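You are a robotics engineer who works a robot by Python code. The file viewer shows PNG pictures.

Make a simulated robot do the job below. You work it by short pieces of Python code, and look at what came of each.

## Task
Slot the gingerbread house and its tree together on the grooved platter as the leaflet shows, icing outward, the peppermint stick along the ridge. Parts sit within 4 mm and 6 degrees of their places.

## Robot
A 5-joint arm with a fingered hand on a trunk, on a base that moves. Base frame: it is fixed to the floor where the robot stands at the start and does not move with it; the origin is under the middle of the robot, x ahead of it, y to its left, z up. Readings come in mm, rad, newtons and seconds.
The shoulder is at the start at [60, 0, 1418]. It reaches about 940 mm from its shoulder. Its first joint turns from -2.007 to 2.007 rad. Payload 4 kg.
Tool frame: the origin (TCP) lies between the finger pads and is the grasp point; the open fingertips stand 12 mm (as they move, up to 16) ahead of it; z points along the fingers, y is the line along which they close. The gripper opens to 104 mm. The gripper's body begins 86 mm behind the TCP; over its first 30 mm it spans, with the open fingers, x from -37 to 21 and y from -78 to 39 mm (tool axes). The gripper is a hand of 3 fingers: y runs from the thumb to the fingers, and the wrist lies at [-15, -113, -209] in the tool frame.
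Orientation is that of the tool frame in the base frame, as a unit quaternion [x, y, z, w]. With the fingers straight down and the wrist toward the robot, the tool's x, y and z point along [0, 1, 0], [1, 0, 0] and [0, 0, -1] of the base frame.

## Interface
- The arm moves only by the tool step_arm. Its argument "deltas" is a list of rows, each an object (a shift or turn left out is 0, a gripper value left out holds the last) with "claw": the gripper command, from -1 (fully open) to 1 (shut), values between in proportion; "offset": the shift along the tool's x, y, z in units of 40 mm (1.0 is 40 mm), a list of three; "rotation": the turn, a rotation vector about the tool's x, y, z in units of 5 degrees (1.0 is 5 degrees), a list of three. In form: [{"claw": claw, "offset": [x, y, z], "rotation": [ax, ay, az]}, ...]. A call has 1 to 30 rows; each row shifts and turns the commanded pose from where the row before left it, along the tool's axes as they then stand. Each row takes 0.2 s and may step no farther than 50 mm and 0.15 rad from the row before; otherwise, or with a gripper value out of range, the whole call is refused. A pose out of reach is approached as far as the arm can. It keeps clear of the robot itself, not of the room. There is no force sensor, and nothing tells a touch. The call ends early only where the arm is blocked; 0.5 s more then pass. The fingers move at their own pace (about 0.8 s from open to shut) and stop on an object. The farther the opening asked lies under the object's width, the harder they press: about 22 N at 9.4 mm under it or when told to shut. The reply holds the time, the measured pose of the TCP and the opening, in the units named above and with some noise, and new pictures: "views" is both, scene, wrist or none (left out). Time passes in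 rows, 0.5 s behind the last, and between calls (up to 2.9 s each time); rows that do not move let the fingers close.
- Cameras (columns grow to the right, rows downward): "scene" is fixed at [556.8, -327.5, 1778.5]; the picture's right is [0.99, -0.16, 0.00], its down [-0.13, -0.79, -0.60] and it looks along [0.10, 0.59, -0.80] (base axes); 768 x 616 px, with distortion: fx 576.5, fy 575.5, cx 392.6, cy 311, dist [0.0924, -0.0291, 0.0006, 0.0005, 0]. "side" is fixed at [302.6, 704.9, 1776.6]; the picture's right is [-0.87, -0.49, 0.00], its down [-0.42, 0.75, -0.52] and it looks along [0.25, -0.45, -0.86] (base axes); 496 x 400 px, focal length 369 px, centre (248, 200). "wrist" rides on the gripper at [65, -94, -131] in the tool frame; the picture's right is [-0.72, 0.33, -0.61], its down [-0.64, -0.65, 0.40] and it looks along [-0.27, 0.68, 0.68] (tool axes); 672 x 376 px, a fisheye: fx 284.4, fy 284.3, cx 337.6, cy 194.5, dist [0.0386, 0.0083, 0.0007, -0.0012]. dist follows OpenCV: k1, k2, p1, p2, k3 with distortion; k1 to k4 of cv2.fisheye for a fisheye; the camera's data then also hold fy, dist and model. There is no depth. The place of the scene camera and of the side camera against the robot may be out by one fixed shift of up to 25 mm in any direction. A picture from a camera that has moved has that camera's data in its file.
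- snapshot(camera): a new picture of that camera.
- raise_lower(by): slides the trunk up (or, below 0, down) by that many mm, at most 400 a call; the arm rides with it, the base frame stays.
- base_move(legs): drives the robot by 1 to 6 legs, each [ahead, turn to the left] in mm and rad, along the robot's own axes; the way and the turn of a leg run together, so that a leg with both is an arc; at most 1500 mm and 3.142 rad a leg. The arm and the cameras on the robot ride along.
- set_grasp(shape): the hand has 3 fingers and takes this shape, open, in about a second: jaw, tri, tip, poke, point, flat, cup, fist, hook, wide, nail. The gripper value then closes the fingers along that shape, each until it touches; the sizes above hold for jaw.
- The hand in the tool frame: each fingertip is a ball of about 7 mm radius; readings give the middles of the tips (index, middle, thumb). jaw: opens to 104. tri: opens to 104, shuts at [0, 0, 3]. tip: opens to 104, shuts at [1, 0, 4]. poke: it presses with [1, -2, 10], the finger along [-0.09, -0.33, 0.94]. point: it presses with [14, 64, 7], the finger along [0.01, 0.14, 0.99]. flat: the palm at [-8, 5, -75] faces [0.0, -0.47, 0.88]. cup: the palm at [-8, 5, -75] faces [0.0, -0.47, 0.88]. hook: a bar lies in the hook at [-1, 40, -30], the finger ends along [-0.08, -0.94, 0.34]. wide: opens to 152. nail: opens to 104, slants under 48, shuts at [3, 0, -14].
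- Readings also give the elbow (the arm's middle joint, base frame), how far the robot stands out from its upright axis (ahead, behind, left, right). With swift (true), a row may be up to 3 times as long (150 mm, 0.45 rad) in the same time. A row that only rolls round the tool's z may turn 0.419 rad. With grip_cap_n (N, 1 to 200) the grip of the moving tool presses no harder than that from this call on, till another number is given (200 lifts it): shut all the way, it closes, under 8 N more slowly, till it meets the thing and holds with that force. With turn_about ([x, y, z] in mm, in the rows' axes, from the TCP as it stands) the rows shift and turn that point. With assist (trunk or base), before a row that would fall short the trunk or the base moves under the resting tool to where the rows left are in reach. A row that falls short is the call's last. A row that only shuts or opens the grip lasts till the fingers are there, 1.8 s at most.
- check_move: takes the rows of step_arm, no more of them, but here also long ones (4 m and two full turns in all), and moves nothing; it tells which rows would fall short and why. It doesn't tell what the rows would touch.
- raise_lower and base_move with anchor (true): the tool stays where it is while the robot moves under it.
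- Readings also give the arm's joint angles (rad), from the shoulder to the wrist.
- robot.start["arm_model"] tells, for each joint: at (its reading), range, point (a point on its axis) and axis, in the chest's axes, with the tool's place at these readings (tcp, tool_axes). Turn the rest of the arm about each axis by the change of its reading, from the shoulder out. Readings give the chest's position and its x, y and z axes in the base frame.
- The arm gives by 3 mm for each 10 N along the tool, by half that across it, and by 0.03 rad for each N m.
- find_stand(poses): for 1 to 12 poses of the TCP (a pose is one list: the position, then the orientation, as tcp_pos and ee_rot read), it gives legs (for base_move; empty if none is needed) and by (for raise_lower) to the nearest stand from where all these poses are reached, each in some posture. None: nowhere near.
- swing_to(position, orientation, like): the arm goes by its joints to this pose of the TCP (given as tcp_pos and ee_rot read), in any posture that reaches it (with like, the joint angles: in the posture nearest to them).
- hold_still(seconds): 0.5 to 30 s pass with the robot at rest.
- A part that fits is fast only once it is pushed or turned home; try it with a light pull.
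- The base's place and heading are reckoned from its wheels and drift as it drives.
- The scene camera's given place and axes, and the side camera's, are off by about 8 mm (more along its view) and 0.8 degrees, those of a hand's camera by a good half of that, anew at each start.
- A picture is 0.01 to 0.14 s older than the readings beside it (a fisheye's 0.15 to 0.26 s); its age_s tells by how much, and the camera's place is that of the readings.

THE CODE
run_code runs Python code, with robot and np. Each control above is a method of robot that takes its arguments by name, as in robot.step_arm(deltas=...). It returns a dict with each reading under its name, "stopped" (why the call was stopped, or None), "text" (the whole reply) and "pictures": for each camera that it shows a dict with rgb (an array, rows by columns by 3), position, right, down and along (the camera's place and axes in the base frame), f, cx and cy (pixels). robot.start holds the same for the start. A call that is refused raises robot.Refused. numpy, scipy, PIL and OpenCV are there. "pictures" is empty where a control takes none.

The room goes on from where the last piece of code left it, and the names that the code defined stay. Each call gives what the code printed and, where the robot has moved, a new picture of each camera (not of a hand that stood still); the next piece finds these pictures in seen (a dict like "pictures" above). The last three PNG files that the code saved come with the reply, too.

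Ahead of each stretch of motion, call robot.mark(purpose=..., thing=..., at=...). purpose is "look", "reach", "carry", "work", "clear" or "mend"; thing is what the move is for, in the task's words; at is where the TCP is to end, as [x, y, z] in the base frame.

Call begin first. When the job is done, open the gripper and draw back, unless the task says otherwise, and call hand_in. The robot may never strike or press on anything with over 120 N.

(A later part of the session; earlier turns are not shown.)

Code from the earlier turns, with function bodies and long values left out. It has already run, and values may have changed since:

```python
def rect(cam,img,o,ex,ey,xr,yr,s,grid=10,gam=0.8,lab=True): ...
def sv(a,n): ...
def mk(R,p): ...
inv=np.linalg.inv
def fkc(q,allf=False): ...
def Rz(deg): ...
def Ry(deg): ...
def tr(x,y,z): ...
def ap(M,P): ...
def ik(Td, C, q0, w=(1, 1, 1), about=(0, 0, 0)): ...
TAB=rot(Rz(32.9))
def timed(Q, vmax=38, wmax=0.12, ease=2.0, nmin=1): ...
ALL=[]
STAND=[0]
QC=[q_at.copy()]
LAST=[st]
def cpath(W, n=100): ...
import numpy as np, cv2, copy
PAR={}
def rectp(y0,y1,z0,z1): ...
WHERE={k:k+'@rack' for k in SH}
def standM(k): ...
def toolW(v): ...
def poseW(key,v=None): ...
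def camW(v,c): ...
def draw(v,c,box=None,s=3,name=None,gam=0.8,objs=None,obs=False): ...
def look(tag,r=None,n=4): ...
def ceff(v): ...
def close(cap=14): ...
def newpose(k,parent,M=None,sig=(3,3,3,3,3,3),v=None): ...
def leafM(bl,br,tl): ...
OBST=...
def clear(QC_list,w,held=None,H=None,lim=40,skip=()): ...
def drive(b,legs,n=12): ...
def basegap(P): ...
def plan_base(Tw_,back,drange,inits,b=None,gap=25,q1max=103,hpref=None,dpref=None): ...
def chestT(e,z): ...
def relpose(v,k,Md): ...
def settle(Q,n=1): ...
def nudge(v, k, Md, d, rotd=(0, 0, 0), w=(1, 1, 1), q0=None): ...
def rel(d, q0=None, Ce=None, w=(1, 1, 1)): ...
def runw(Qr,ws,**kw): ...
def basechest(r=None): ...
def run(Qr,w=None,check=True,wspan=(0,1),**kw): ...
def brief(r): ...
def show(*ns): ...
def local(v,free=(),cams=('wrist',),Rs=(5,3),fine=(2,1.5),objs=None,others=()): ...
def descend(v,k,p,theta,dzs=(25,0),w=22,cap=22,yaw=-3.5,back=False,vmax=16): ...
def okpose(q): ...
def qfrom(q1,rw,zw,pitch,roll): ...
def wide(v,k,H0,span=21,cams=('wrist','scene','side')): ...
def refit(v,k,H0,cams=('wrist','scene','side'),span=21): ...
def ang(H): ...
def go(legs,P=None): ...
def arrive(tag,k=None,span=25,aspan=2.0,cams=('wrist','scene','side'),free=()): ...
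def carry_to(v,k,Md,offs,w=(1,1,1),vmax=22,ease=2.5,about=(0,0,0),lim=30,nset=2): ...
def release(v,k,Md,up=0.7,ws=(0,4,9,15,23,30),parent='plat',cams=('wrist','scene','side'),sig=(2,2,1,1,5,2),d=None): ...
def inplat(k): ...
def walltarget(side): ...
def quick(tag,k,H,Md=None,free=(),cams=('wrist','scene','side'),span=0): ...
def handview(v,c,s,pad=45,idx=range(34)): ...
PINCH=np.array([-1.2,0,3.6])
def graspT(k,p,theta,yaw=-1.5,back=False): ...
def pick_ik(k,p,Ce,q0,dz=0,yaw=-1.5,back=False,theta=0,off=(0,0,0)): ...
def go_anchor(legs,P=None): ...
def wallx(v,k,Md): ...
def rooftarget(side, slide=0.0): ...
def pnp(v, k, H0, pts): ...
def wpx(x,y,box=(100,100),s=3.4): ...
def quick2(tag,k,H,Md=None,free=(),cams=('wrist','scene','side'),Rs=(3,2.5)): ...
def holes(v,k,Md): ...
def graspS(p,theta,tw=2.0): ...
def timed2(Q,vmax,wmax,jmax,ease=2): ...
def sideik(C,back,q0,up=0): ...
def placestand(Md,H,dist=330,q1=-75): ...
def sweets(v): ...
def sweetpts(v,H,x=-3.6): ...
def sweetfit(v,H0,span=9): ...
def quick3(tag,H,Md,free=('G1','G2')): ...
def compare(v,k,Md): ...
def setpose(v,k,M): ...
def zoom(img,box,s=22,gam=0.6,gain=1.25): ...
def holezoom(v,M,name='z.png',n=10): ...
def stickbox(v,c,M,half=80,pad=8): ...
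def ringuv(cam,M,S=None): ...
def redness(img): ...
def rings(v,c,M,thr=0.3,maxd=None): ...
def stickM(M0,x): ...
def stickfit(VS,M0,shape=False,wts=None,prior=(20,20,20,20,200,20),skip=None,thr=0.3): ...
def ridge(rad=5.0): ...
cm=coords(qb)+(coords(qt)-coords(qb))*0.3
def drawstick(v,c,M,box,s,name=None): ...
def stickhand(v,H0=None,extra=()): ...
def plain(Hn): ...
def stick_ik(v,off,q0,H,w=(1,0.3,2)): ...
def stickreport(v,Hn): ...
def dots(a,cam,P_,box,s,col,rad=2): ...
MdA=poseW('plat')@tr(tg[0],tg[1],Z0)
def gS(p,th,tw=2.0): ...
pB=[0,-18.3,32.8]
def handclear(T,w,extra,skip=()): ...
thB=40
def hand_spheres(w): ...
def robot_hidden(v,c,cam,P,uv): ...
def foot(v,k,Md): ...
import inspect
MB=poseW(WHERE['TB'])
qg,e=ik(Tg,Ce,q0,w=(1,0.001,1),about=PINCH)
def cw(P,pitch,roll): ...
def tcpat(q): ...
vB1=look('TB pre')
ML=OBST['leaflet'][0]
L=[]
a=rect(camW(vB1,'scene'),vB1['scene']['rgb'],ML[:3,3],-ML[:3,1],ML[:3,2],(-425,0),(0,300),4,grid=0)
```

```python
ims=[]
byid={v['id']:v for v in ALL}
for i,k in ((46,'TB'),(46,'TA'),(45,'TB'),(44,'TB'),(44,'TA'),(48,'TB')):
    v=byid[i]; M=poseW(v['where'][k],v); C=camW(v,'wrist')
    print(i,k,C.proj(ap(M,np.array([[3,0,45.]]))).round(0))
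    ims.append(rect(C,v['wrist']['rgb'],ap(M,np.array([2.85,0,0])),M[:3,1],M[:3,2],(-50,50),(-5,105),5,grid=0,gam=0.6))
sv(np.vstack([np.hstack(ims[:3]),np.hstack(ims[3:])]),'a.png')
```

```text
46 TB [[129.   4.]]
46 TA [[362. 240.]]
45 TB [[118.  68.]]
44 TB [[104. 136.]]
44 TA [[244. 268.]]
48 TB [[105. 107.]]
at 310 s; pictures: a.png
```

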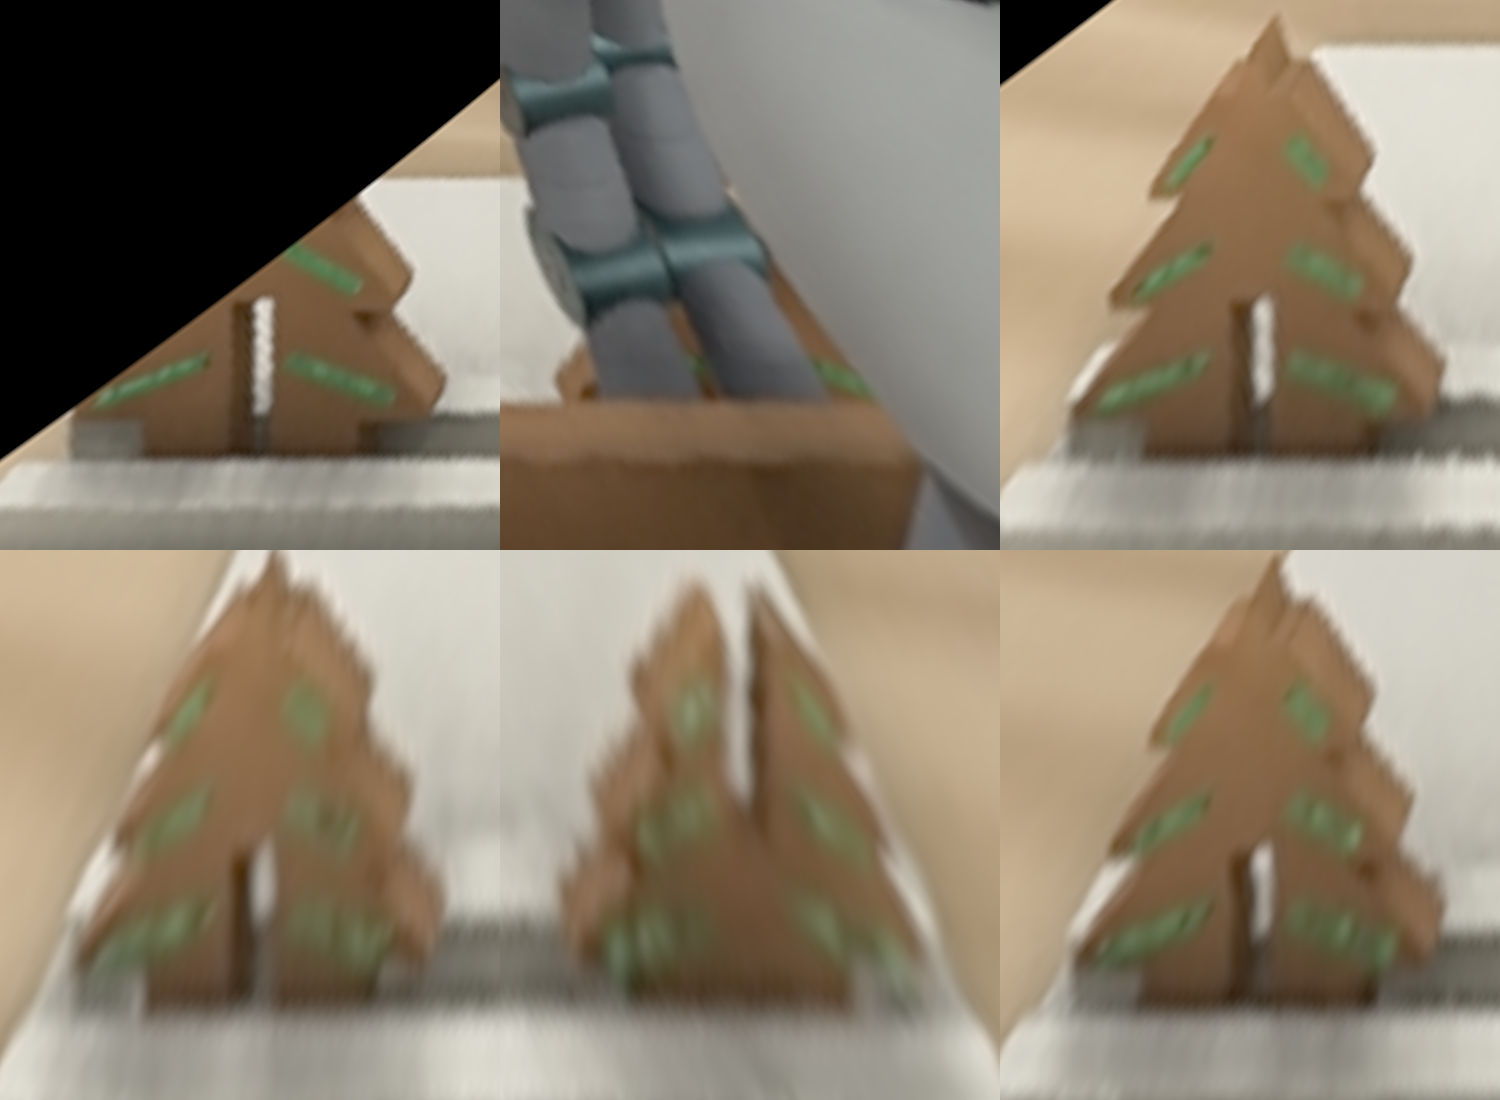

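```python
kB=newpose('TB','rack',v=vB1,sig=(0.8,1.0,0.3,0.3,1.5,1.0)); kA=newpose('TA','plat',v=vB1,sig=(.5,.5,.3,.3,1.5,1.0))
local(vB1,free=[kB,kA],cams=('wrist','scene','side'),Rs=(3,2.5))
MB2=poseW(kB); print('TB shift',(inv(MB)@MB2)[:3,3],ang(inv(MB)@MB2),'TA',relpose(vB1,'TA',MdA))
MB=MB2; Ce=ceff(vB1)
qg,e=ik(MB@gS(pB,thB),Ce,qg,w=(1,0.001,1),about=PINCH); print(e.round(2),np.degrees(qg).round(1))
Qr=timed(cpath([QC[0],qg]),vmax=20,ease=2.5); print(len(Qr),clear([(q,Ce) for q in Qr],26,lim=30))
r=run(settle(Qr,2))
vB2=look('TB astride'); local(vB2,cams=('wrist','scene','side'),Rs=(4,3))
Tt=inv(MB)@toolW(vB2); print(Tt.round(2),'pinch',ap(Tt,PINCH))
draw(vB2,'wrist',(220,140,440,350),5,'a.png')
```

```text
TB pre wrist 1806 med|r| 0.08; TB pre scene 1212 med|r| 0.20; TB pre side 805 med|r| 0.18; 
TA@plat129 [-0.31  0.2  -0.02  0.   -0.02  0.26]; TB@rack128 [ 0.23  0.23 -0.02  0.07 -0.46  0.22]; v108 [-1.53  0.41 -0.74 -0.11  0.01  0.09]
TB shift [ 0.235  0.233 -0.018] [ 89.49   0.46 179.93] TA [-0.726 -1.151 -0.363 -0.532 -0.307 -0.31 ]
[-0.   -0.    0.   -0.   -1.03  0.  ] [-96.3  92.3  43.3  -6.1  54. ]
7 {'hand-TB': (9.8, 5, 11), 'hand-rack': (7.6, 6, 11), 'hand-table': (24.3, 6, 11)}
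t 311.8 stopped None tcp [528.0, 396.9, 903.2] w 26.0 tips [[6.0, 19.9, 4.5], [-11.0, 19.6, 4.5], [-0.5, -20.9, 2.8]] q [-1.686  1.609  0.75  -0.103  0.946] chest z 1334.7
 q err (deg) [-0.251 -0.074 -0.312  0.246  0.172]
TB astride wrist 1988 med|r| 0.10; TB astride scene 1269 med|r| 0.20; TB astride side 810 med|r| 0.19; 
v109 [-1.43  0.46 -1.08 -0.15 -0.05 -0.  ]
[[  0.03   1.    -0.    -0.94]
 [  0.78  -0.02   0.62 -19.59]
 [  0.62  -0.02  -0.78  35.78]
 [  0.     0.     0.     1.  ]] pinch [ -0.994 -18.273  32.222]
at 312 s; pictures: scene, wrist, side, a.png
```

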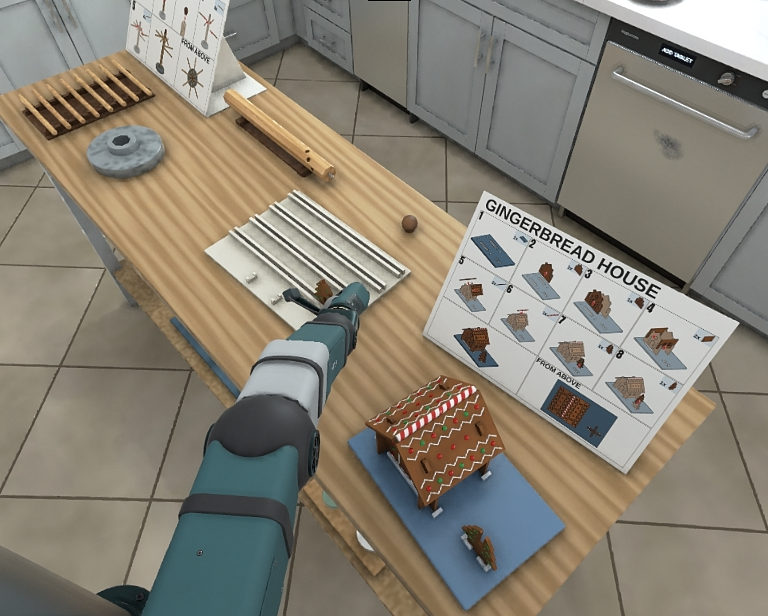

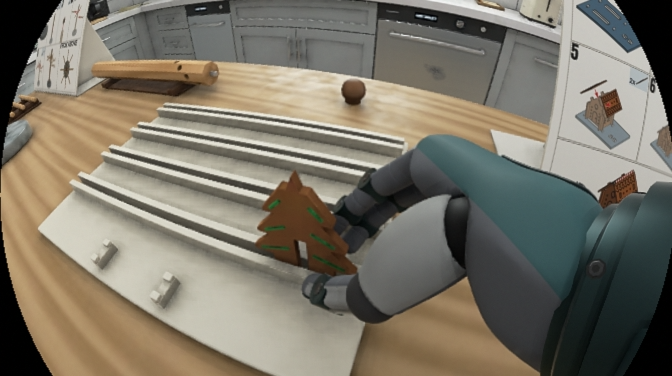

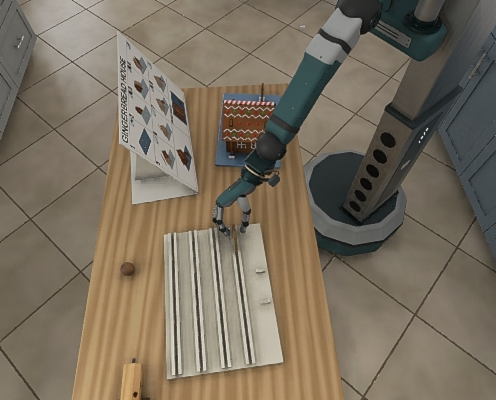

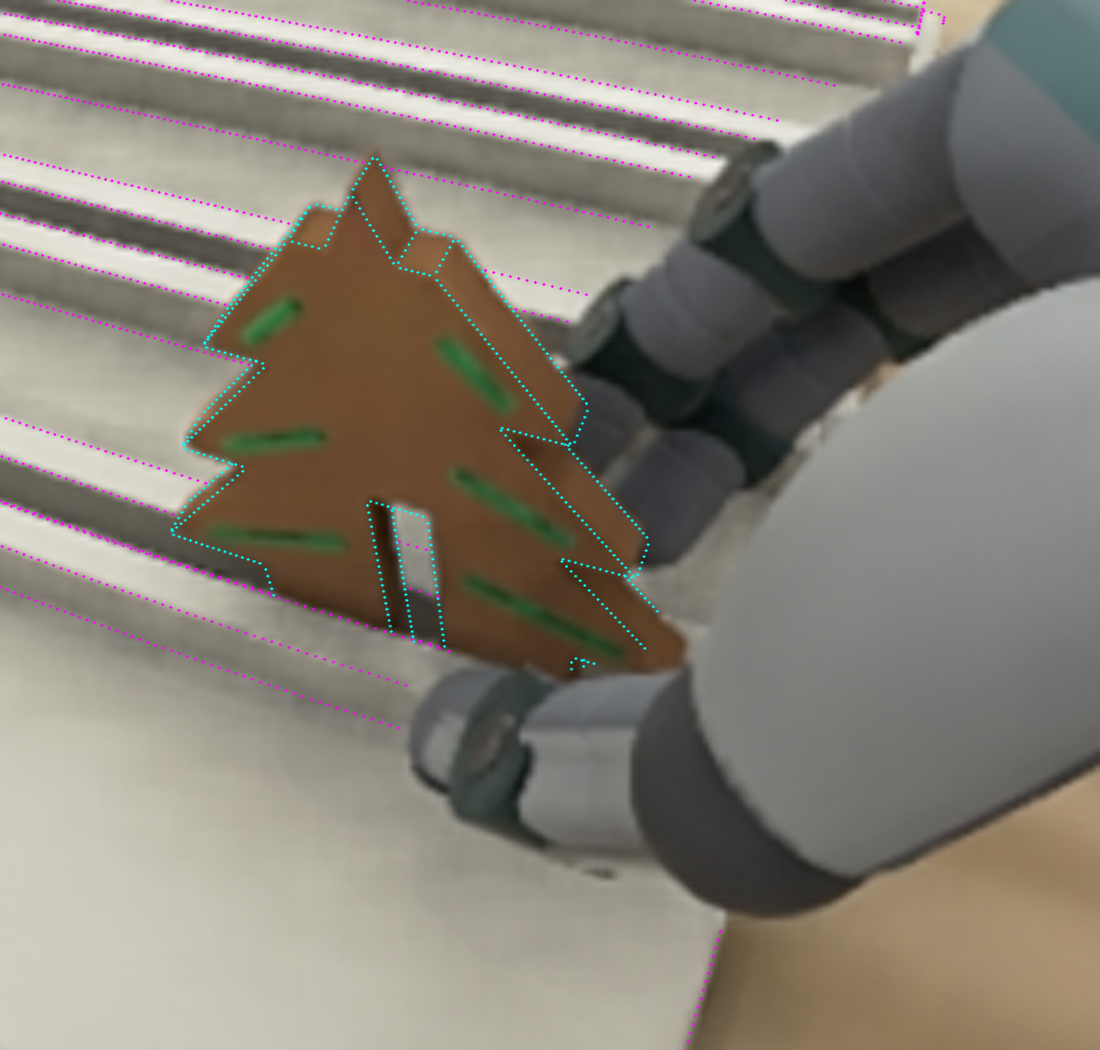

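```python
r=close(9)
H=inv(toolW(vB2))@MB
vB3=look('TB gripped'); PAR['v%d'%vB3['id']][:]=PAR['v%d'%vB2['id']]
key=newpose('TB','tool',M=MB,v=vB3,sig=(2,1,1,2,3,3)); local(vB3,free=[key],cams=('wrist','scene','side'),Rs=(4,3))
H=inv(toolW(vB3))@poseW(key,vB3); print('in hand',ang(H),inv(H)[:3,3],'vs rack pose',relpose(vB3,'TB',MB))
print('tips in TB',ap(inv(H),np.array(r['fingertips'] if 'fingertips' in r else [[6,7,4],[-11,7,4],[0,-8,3]])).round(1))
draw(vB3,'wrist',(220,140,440,350),5,'a.png')
```

```text
t 313.4 stopped None tcp [528.0, 397.9, 903.2] w 2.3 tips [[5.5, 6.0, 4.5], [-11.4, 8.2, 4.4], [-0.2, -11.0, 3.5]] q [-1.686  1.611  0.745 -0.101  0.944] chest z 1334.7
TB gripped wrist 1928 med|r| 0.10; TB gripped scene 1270 med|r| 0.20; TB gripped side 809 med|r| 0.19; 
TB@tool130 [-2.52  0.11 -0.31 -0.38  0.32 -4.85]; v110 [-1.67  0.72 -1.04 -0.17 -0.02 -0.01]
in hand [-2.17 -3.01 38.96] [  3.498 -19.299  36.349] vs rack pose [-2.247 -0.039 -0.49  -0.353  0.297 -4.863]
tips in TB [[  9.  -11.8  36.2]
 [ 11.9 -24.9  25.6]
 [ -7.7 -17.9  33.7]]
at 313 s; pictures: scene, wrist, side, a.png
```

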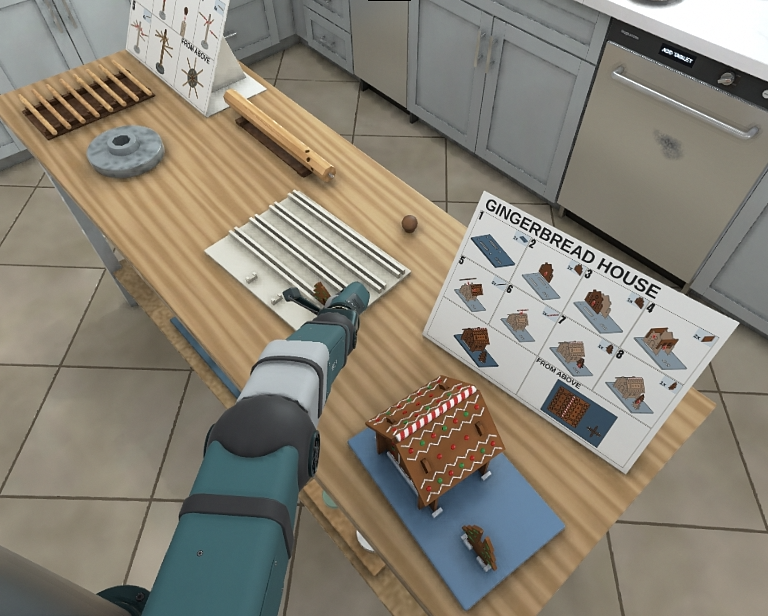

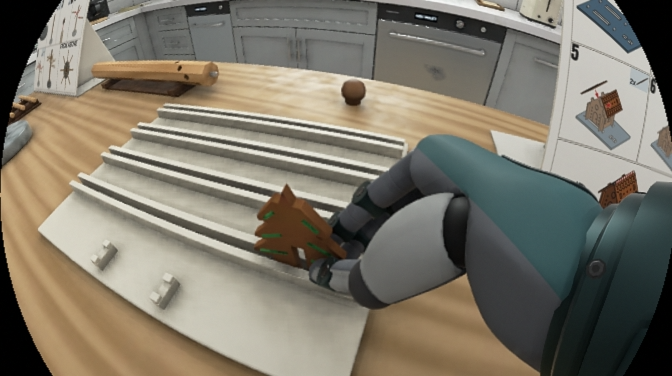

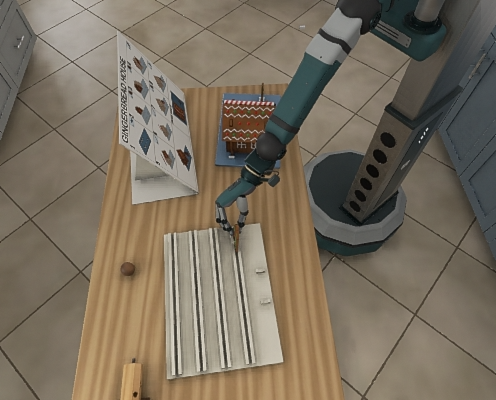

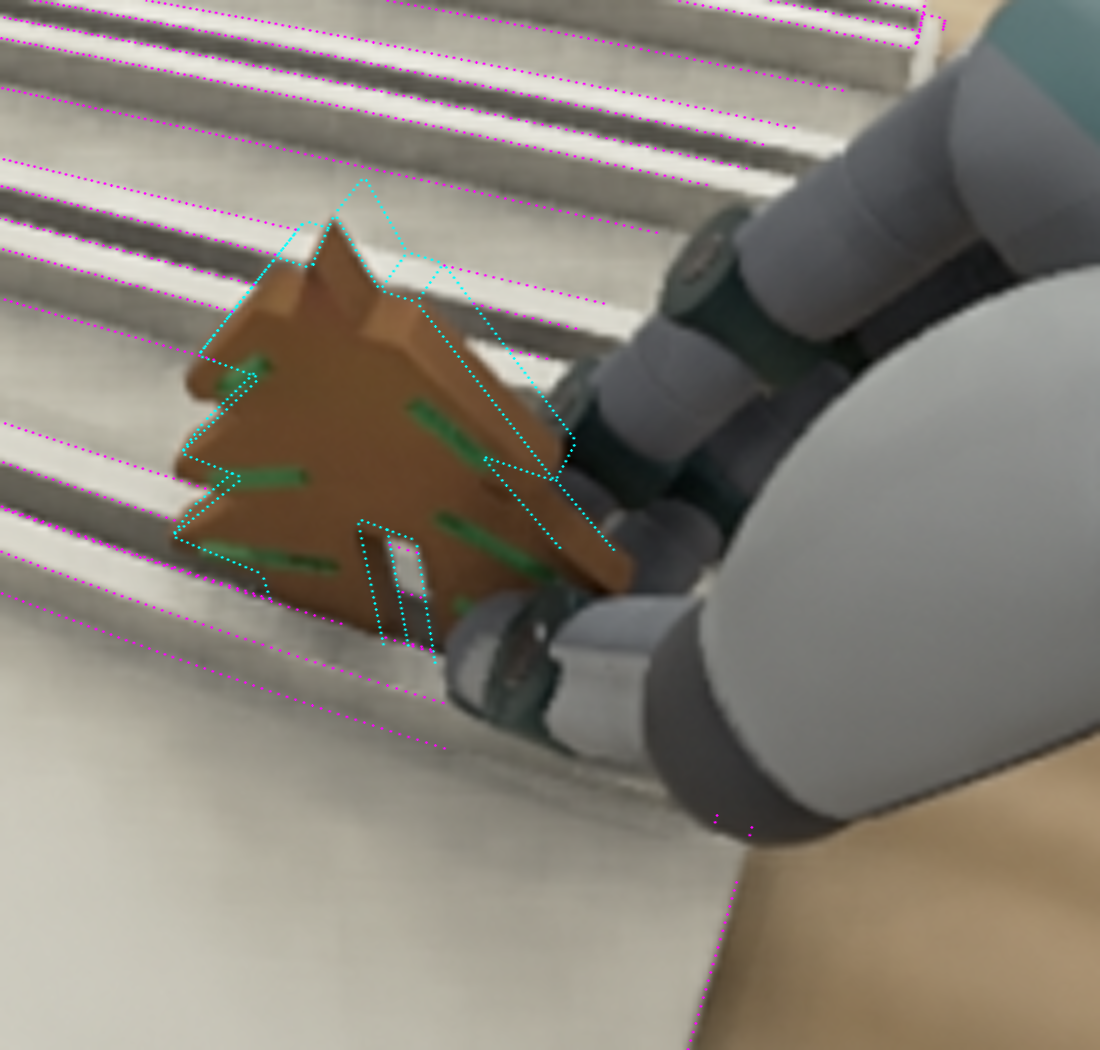

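```python
key=vB3['where']['TB']
def refit(v,k,M0,cams=('wrist',),Rs=(4,3),sig=(3,2,2,3,4,4)):
    key=newpose(k,'tool',M=M0,v=v,sig=sig); local(v,free=[key],cams=cams,Rs=Rs); return key
key=refit(vB3,'TB',MB@tr(0,0,0)@mk(Ry(-6),[0,0,0]),cams=('wrist','scene','side'))
H=inv(toolW(vB3))@poseW(key,vB3); print('in hand',ang(H),inv(H)[:3,3],'vs rack pose',relpose(vB3,'TB',MB))
print('tips in TB',ap(inv(H),np.array([[5.5,6,4.5],[-11.4,8.2,4.4],[-0.2,-11,3.5]])).round(1))
draw(vB3,'wrist',(220,140,440,350),5,'a.png')
```

```text
(v, k, H0, pts)
TB gripped wrist 1989 med|r| 0.10; TB gripped scene 1268 med|r| 0.20; TB gripped side 809 med|r| 0.18; 
TB@tool131 [ 0.93 -0.13  0.46 -0.05 -0.01  0.11]; v110 [-1.68  0.72 -1.03 -0.18 -0.02 -0.01]
in hand [ 5.64 -4.8  38.95] [  2.603 -19.252  35.314] vs rack pose [ 0.876 -0.131  0.543 -0.057 -6.011  0.108]
tips in TB [[  8.7 -12.3  34.5]
 [  9.2 -25.6  23.8]
 [ -8.6 -16.9  33.9]]
at 313 s; pictures: a.png
```

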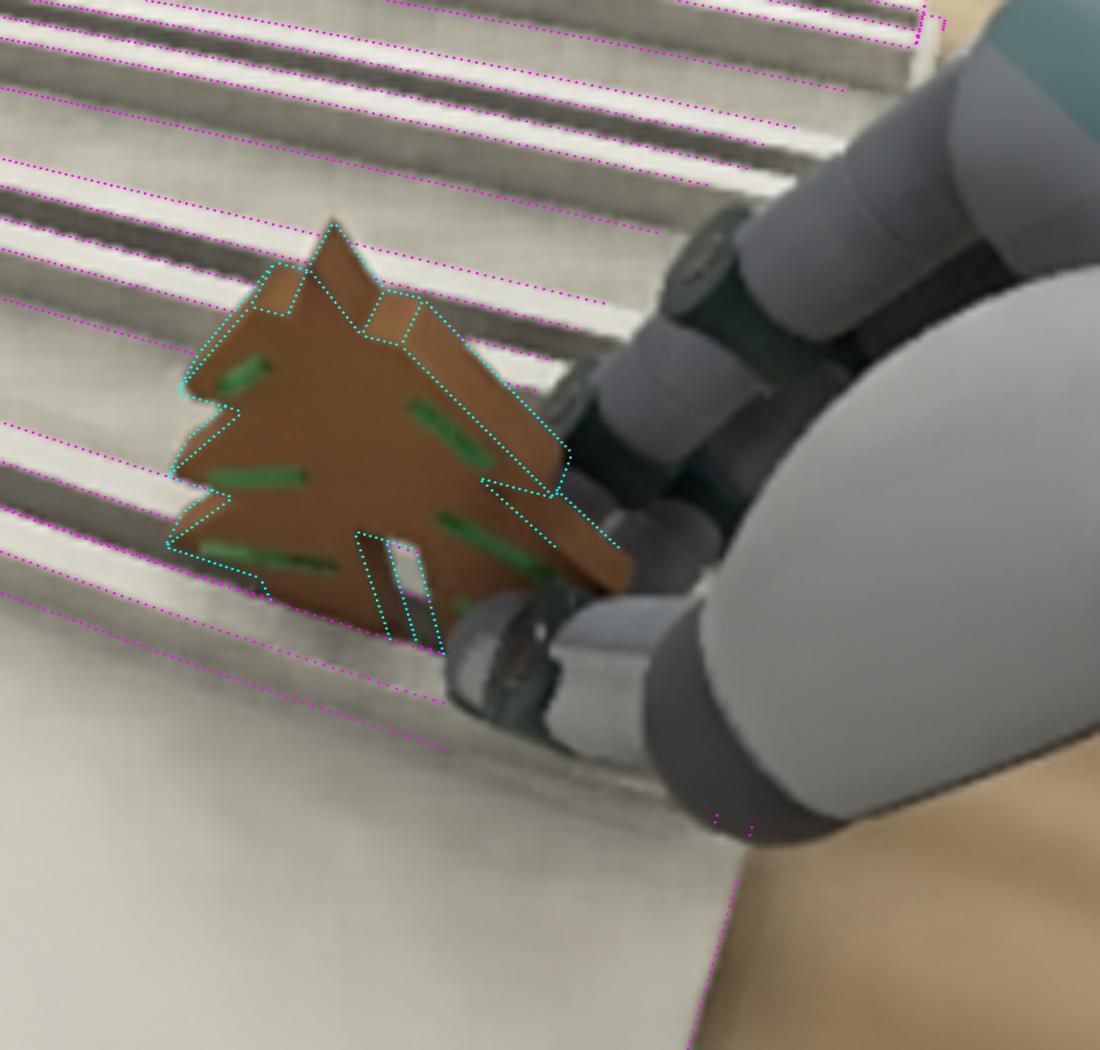

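```python
print(LAST[0]['text'][:1500])
MA=poseW(WHERE['TA']); pA=(inv(MdA)@MA)[:3,3]
MdB=MdA@tr(pA[0],pA[1],0)@mk(Rz(-90),[0,0,0])
Hn=inv(inv(MB)@toolW(vB2)@tr(0,-1,0))
Tp=MdB@inv(Hn)
for dr in [(480,520),(540,580),(600,630)]:
    legs,P=plan_base(Tp,False,dr,[[[-750,-1.2]]],gap=25,q1max=90)
    print(P[:,0].min().round(0))
    legs,P=plan_base(Tp,False,dr,[[[-300,-0.9],[-400,-0.2]]],gap=25,q1max=90)
    print(P[:,0].min().round(0))
```

```text
time: 313.4
tcp_pos: [528.0, 397.9, 903.2]
ee_rot: [0.406, 0.851, 0.134, -0.305]
grip_width: 2.3
shape: jaw
fingertips: [[5.5, 6.0, 4.5], [-11.4, 8.2, 4.4], [-0.2, -11.0, 3.5]]
joint angles: [-1.686, 1.611, 0.0, 0.745, 0.0, -0.101, 0.944]
elbow: [483.9, -58.0, 1282.5]
joints allow a turn about the tool's z of: [0.0, 0.0]
trunk travel left (down, up): [-848.0, 142.0]
robot x, y, heading: [364.6, -373.2, -0.296]
stands out: [286.0, 286.0, 813.0, 326.0]
chest position: [367.0, -371.3, 1334.7]
chest axes: [[0.9572, -0.2895, -0.0001], [0.2895, 0.9572, -0.0003], [0.0001, 0.0003, 1.0]]
legs [[-718.947, -1.56]] end [ 156.2  127.2 -142.9] az -57.5 wrist dist 524 wrist z 1064 lat -5.7 gap 1.0
-26.0
legs [[-329.13, -0.874], [-374.17, -0.316]] end [ 143.9  141.9 -121.7] az -57.5 wrist dist 522 wrist z 1064 lat -2.4 gap 13.0
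-10.0
legs [[-765.455, -1.454]] end [ 126.7  182.5 -136.8] az -57.5 wrist dist 580 wrist z 1064 lat -0.0 gap 30.0
-39.0
legs [[-0.0, -0.577], [-702.09, -0.234]] end [103.2 185.  -99.9] az -57.5 wrist dist 562 wrist z 1064 lat -0.0 gap 25.0
59.0
legs [[-804.307, -1.36]] end [  95.7  228.6 -131.4] az -57.5 wrist dist 630 wrist z 1064 lat -0.0 gap 61.0
-51.0
legs [[-121.997, -0.641], [-621.188, -0.174]] end [  82.8  217.4 -100.2] az -57.5 wrist dist 600 wrist z 1064 lat -0.0 gap 46.0
27.0
at 313 s; pictures: none, as the robot has not moved
```

```python
legs,P=plan_base(Tp,False,(595,610),[[[-750,-1.3]]],gap=40,q1max=90)
Cz=(inv(TAB)@Ce)[2,3]; Cf=chestT(P[-1],Cz)
qf,e=ik(Tp,Cf,np.array([-1.3,1.5,0.9,-0.1,0.95]),about=PINCH); print(np.degrees(qf).round(1),e.round(2))
qh,e=ik(tr(0,0,205)@Tp,Cf,qf,about=PINCH); print(np.degrees(qh).round(1),e.round(2))
Ce=ceff(vB3)
for q in (qh,):
    print('start TCP',(inv(TAB)@Ce@fkc(q))[:3,3])
    print([ (inv(TAB)@chestT(p,Cz)@fkc(q))[:2,3].round(0).tolist() for p in P])
    Pd=drive(P[0],legs,40); print(clear([(q,chestT(p,Cz)) for p in Pd],3,'TB',Hn,lim=120))
```

```text
legs [[-788.578, -1.396]] end [ 108.1  210.3 -133.5] az -57.5 wrist dist 610 wrist z 1064 lat -0.0 gap 49.0
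[-76.   90.1  46.5  -7.   54.1] [ 0. -0. -0.  0.  0. -0.]
[-76.   60.6  69.3  -0.3  54.1] [ 0.   -0.   -0.    0.01  0.   -0.  ]
start TCP [ 814.064 -222.907 1116.063]
[[812.0, -227.0], [804.0, -260.0], [792.0, -293.0], [777.0, -324.0], [759.0, -353.0], [737.0, -380.0], [712.0, -404.0], [684.0, -425.0], [654.0, -443.0], [623.0, -457.0], [590.0, -467.0], [556.0, -473.0], [521.0, -476.0]]
{'hand-leaflet': (60.5, 0, 13), 'part-leaflet': (41.0, 0), 'part-R1': (95.7, 18), 'hand-stick': (98.3, 20, 23), 'part-stick': (91.1, 19), 'hand-R1': (103.9, 18, 23), 'hand-R2': (99.8, 19, 23), 'part-R2': (89.6, 19), 'part-G1': (100.0, 24), 'hand-G1': (114.9, 20, 24), 'part-TA': (118.9, 40)}
at 313 s; pictures: none, as the robot has not moved
```

```python
Th=tr(0,0,205)@Tp; u_=TAB[:3,:3]@np.array([np.cos(np.radians(-45)),np.sin(np.radians(-45)),0])
qh,e=ik(tr(*(-55*u_))@Th,Cf,qh,about=PINCH); print(np.degrees(qh).round(1),e.round(2),(inv(TAB)@Ce@fkc(qh))[:3,3])
print(clear([(qh,chestT(p,Cz)) for p in Pd],3,'TB',Hn,lim=100))
Rb=MB[:3,:3]
qa=rel(Rb@np.array([1.5,0,8]),Ce=Ce); qb=rel(Rb@np.array([1.5,0,32]),Ce=Ce); qc_=rel(Rb@np.array([3,-12,85]),Ce=Ce)
Qd=cpath([QC[0],qa,qb,qc_,qh],140); Qr=timed(Qd,vmax=36,ease=3.5); print(len(Qr),[(inv(TAB)@Ce@fkc(q))[:3,3].round(0).tolist() for q in Qr])
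print(clear([(q,Ce) for q in Qr[3:]],3,'TB',H,lim=80))
robot.mark(purpose='carry',thing='tree half with the slot from the bottom',at=[float(x) for x in (inv(standM(STAND[0]))@Tp)[:3,3].round(0)])
r=run(settle(Qr,1))
vB4=look('TB lifted')
key=newpose('TB','tool',M=toolW(vB4)@H,v=vB4,sig=(4,4,4,4,4,4))
draw(vB4,'wrist',(220,140,440,350),5,'a.png')
```

```text
[-75.1  52.7  85.7  -8.8  53.5] [-0.    0.    0.   -0.56 -0.34  0.24] [ 769.102 -254.586 1115.932]
{'part-leaflet': (83.0, 0), 'part-R1': (68.2, 15), 'part-stick': (62.6, 16), 'part-R2': (63.6, 16), 'hand-stick': (79.1, 16, 22), 'hand-R1': (84.8, 14, 22), 'hand-R2': (82.3, 15, 22), 'part-G1': (80.4, 17), 'hand-G1': (94.3, 17, 22)}
16 [[655.0, 5.0, 904.0], [656.0, 5.0, 909.0], [656.0, 5.0, 923.0], [656.0, 4.0, 948.0], [658.0, -4.0, 981.0], [662.0, -19.0, 1011.0], [672.0, -43.0, 1034.0], [683.0, -69.0, 1052.0], [696.0, -97.0, 1067.0], [709.0, -126.0, 1080.0], [723.0, -155.0, 1091.0], [737.0, -185.0, 1100.0], [751.0, -215.0, 1108.0], [761.0, -237.0, 1112.0], [767.0, -250.0, 1115.0], [769.0, -255.0, 1116.0]]
{'hand-table': (68.0, 0, 11), 'part-table': (49.4, 0), 'hand-rack': (48.2, 0, 11), 'part-rack': (29.8, 0)}
t 316.8 stopped None tcp [774.2, 255.2, 1115.7] w 3.5 tips [[5.6, 4.4, 3.3], [-10.7, 7.7, 3.8], [0.2, -10.7, 2.7]] q [-1.314  0.915  1.503 -0.161  0.937] chest z 1334.6
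 q err (deg) [-0.185 -0.306  0.461 -0.461  0.146]
at 317 s; pictures: scene, wrist, side, a.png
```

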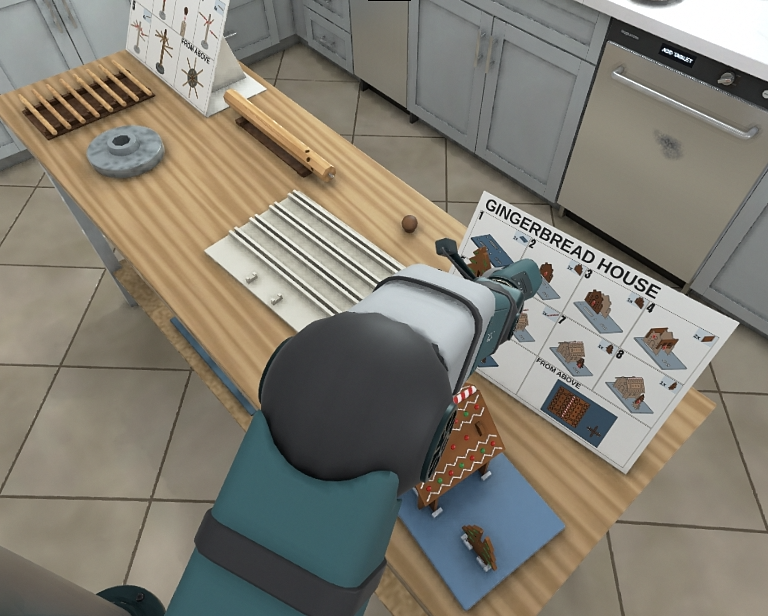

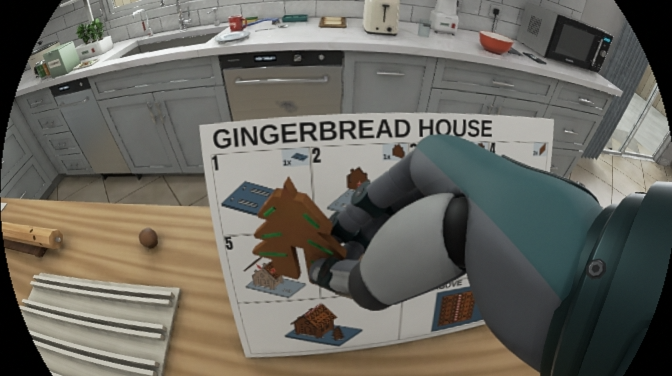

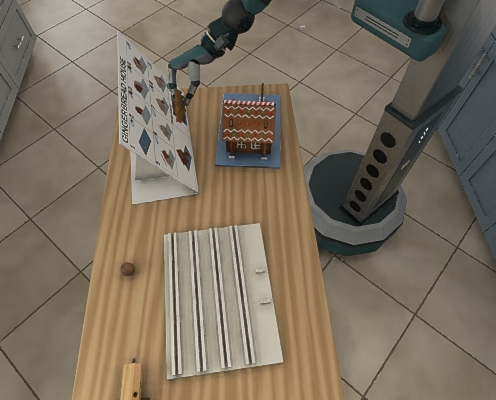

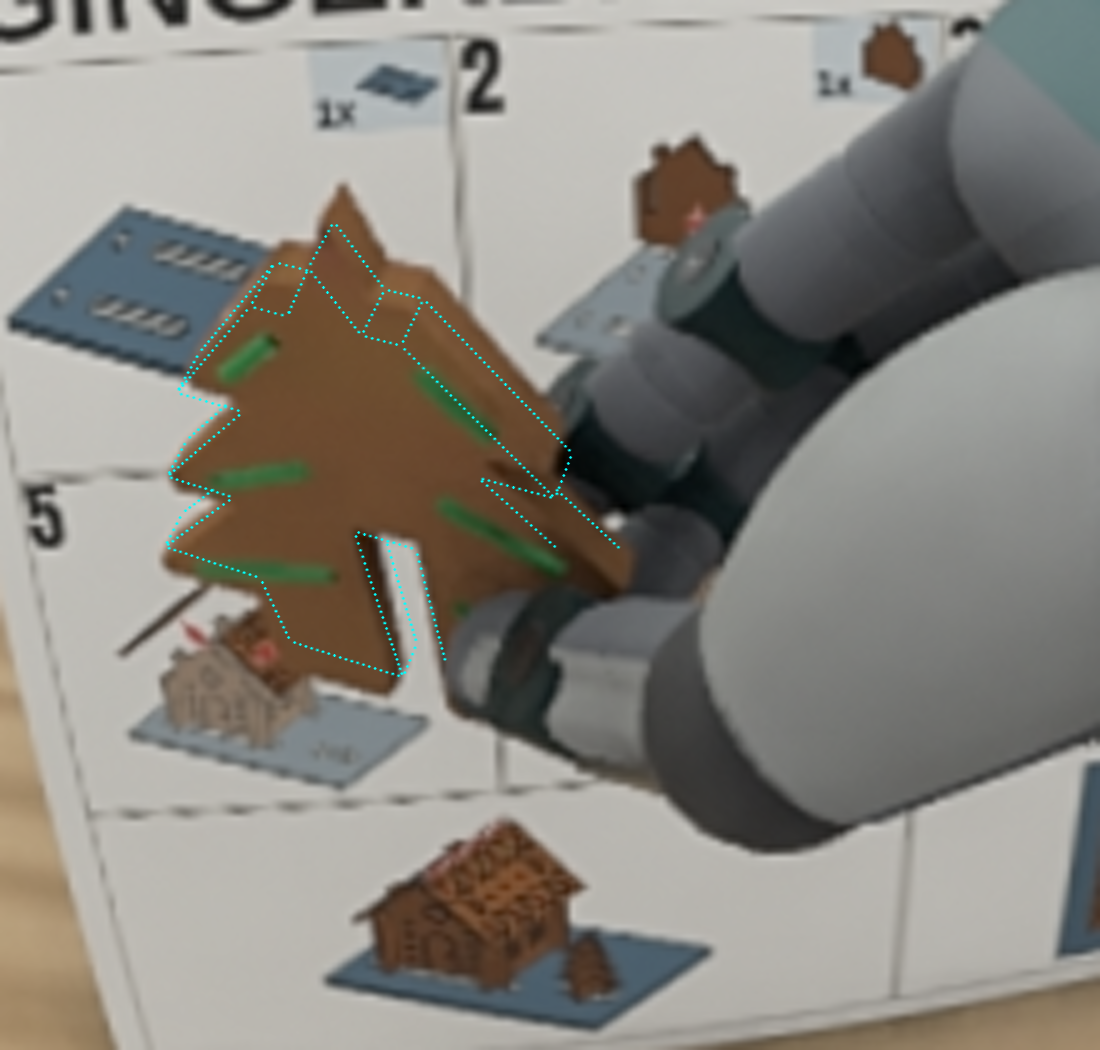

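```python
def px(x,y,o=(220,140),s=5): return ((x+.5)/s-.5+o[0],(y+.5)/s-.5+o[1])
pts=[('wrist',(0,0,95),px(343,183)),('wrist',(-2.85,21.8,65.7),px(185,380)),('wrist',(-2.85,29.6,43.7),px(169,485)),('wrist',(-2.85,36.9,21),px(162,565)),('wrist',(-2.85,3.9,0),px(388,695)),('wrist',(-2.85,3.9,45),px(355,530)),('wrist',(-2.85,-21.8,65.7),px(556,476))]
H1=pnp(vB4,'TB',H,pts); print(ang(H1),inv(H1)[:3,3])
key=refit(vB4,'TB',toolW(vB4)@H1,cams=('wrist','scene','side'),Rs=(2.5,2),sig=(3,3,3,3,3,3))
H=inv(toolW(vB4))@poseW(key,vB4); print('in hand',ang(H),inv(H)[:3,3],'nominal',ang(Hn),inv(Hn)[:3,3])
tips=np.array(LAST[0]['fingertips']); print('tips in TB',ap(inv(H),tips).round(1))
draw(vB4,'wrist',(220,140,440,350),5,'a.png')
Tp=MdB@inv(H); legs,P=plan_base(Tp,False,(595,610),[[[-750,-1.3]]],gap=40,q1max=90)
```

```text
pnp [ 1.339  0.413 -0.791 -0.822  6.839  0.782] 2.62308815411717
[ 1.93  0.99 39.65] [  2.66  -19.491  36.058]
TB lifted wrist 758 med|r| 0.10; TB lifted scene 663 med|r| 0.18; TB lifted side 941 med|r| 0.19; 
TB@tool133 [ 0.96  0.05  0.01 -0.11 -1.63  1.44]; v111 [-1.88  0.07 -1.12 -0.09 -0.01  0.08]
in hand [ 4.08  0.65 39.73] [  2.236 -19.659  35.956] nominal [ 1.84 -0.24 38.67] [ -1.94  -19.563  35.805]
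tips in TB [[  7.1 -13.5  36.8]
 [  9.2 -25.9  25.9]
 [ -8.4 -17.1  34.4]]
legs [[-797.97, -1.431]] end [ 121.1  215.  -135.4] az -58.7 wrist dist 611 wrist z 1063 lat -1.0 gap 36.0
at 317 s; pictures: a.png
```

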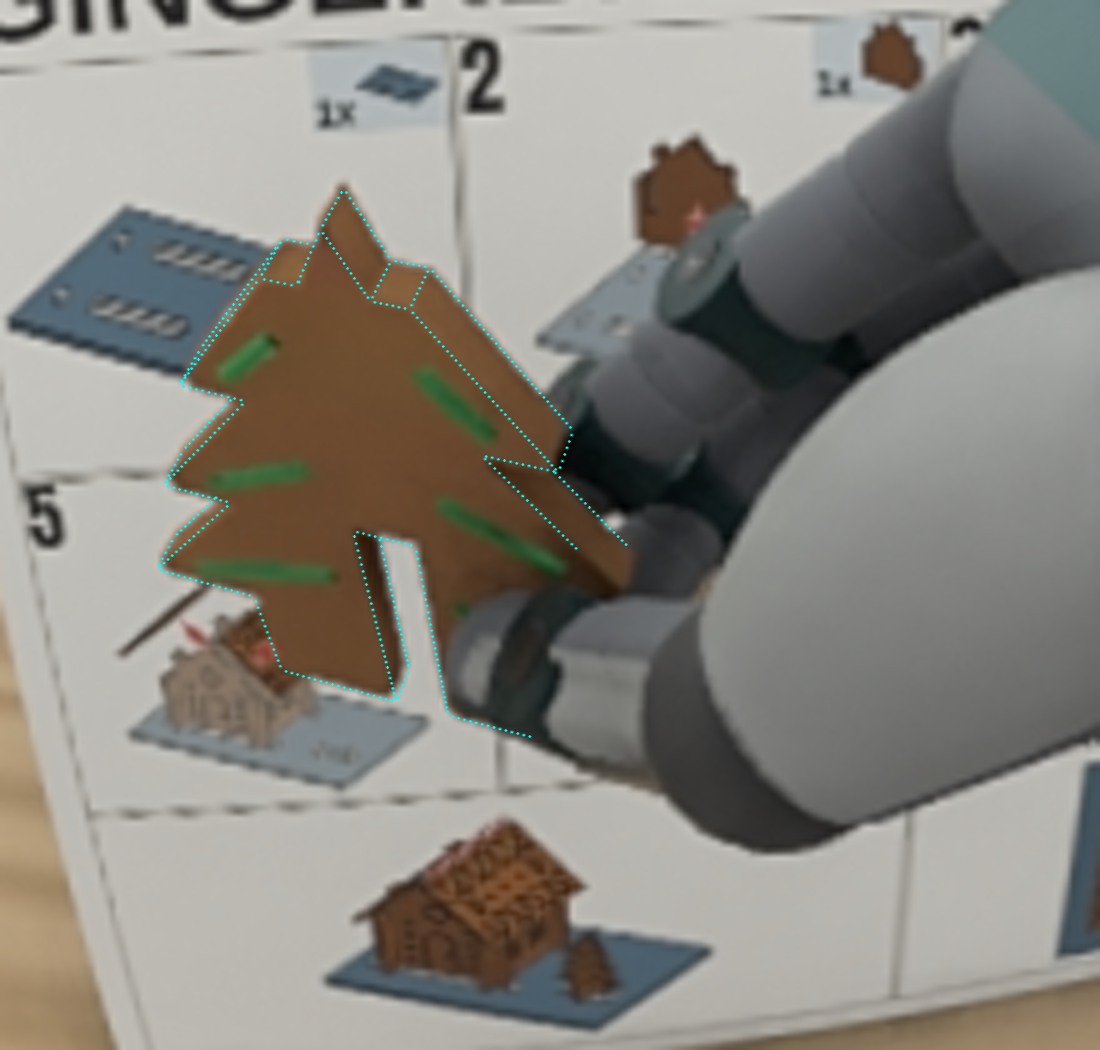

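```python
legs,P=plan_base(Tp,False,(605,624),[[[-750,-1.3]]],gap=48,q1max=90)
Pd=drive(P[0],legs,40); print(clear([(QC[0],chestT(p,Cz)) for p in Pd],3,'TB',H,lim=100), basegap(Pd).round(0)[::4])
r=go(legs,P)
vB5,H=arrive('TB over tree','TB')
print(relpose(vB5,'TB',MdB))
draw(vB5,'wrist',(100,100,500,376),3.5,'a.png'); draw(vB5,'scene',(330,350,600,616),4,'b.png')
```

```text
legs [[-809.015, -1.406]] end [ 112.8  228.  -134. ] az -58.7 wrist dist 625 wrist z 1063 lat -0.9 gap 44.0
{'part-leaflet': (87.0, 0), 'part-stick': (55.6, 19), 'part-R1': (61.5, 18), 'part-R2': (57.5, 19), 'hand-stick': (77.1, 16, 22), 'hand-R1': (83.1, 14, 22), 'hand-R2': (80.6, 15, 11), 'part-G1': (72.4, 21), 'hand-G1': (91.5, 17, 22), 'part-G2': (94.5, 36)} [ 93. 130. 151. 165. 173. 173. 166. 152. 132.  96.  44.]
t 321.6 stopped None tcp [654.3, -11.1, 1115.0] w 3.5 tips [[5.6, 4.4, 3.3], [-10.7, 7.7, 3.8], [0.0, -10.5, 1.4]] q [-1.312  0.915  1.503 -0.159  0.937] chest z 1335.9
{'cut short': 'leg 1'}
reckoned [ 102.319  230.88  -130.404] planned [ 112.84   228.043 -134.023]
located [  1. -14.] 0.4
TB over tree wrist 518 med|r| 0.27; TB over tree scene 1318 med|r| 0.30; TB over tree side 944 med|r| 0.28; 
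TB@tool134 [-0.02  0.12  0.06 -0.07  0.11  0.39]; stand15 [ 11.96 -17.62  -4.84]; v112 [-0.59  0.03  0.73  0.03  0.01  0.02]
base [  95.123  213.568 -131.649]
in hand [ 4.31  0.98 39.8 ] [  2.058 -19.842  35.874]
[-56.26  -37.017 204.841  -1.458  -0.943   4.27 ]
at 322 s; pictures: scene, wrist, side, a.png, b.png
```

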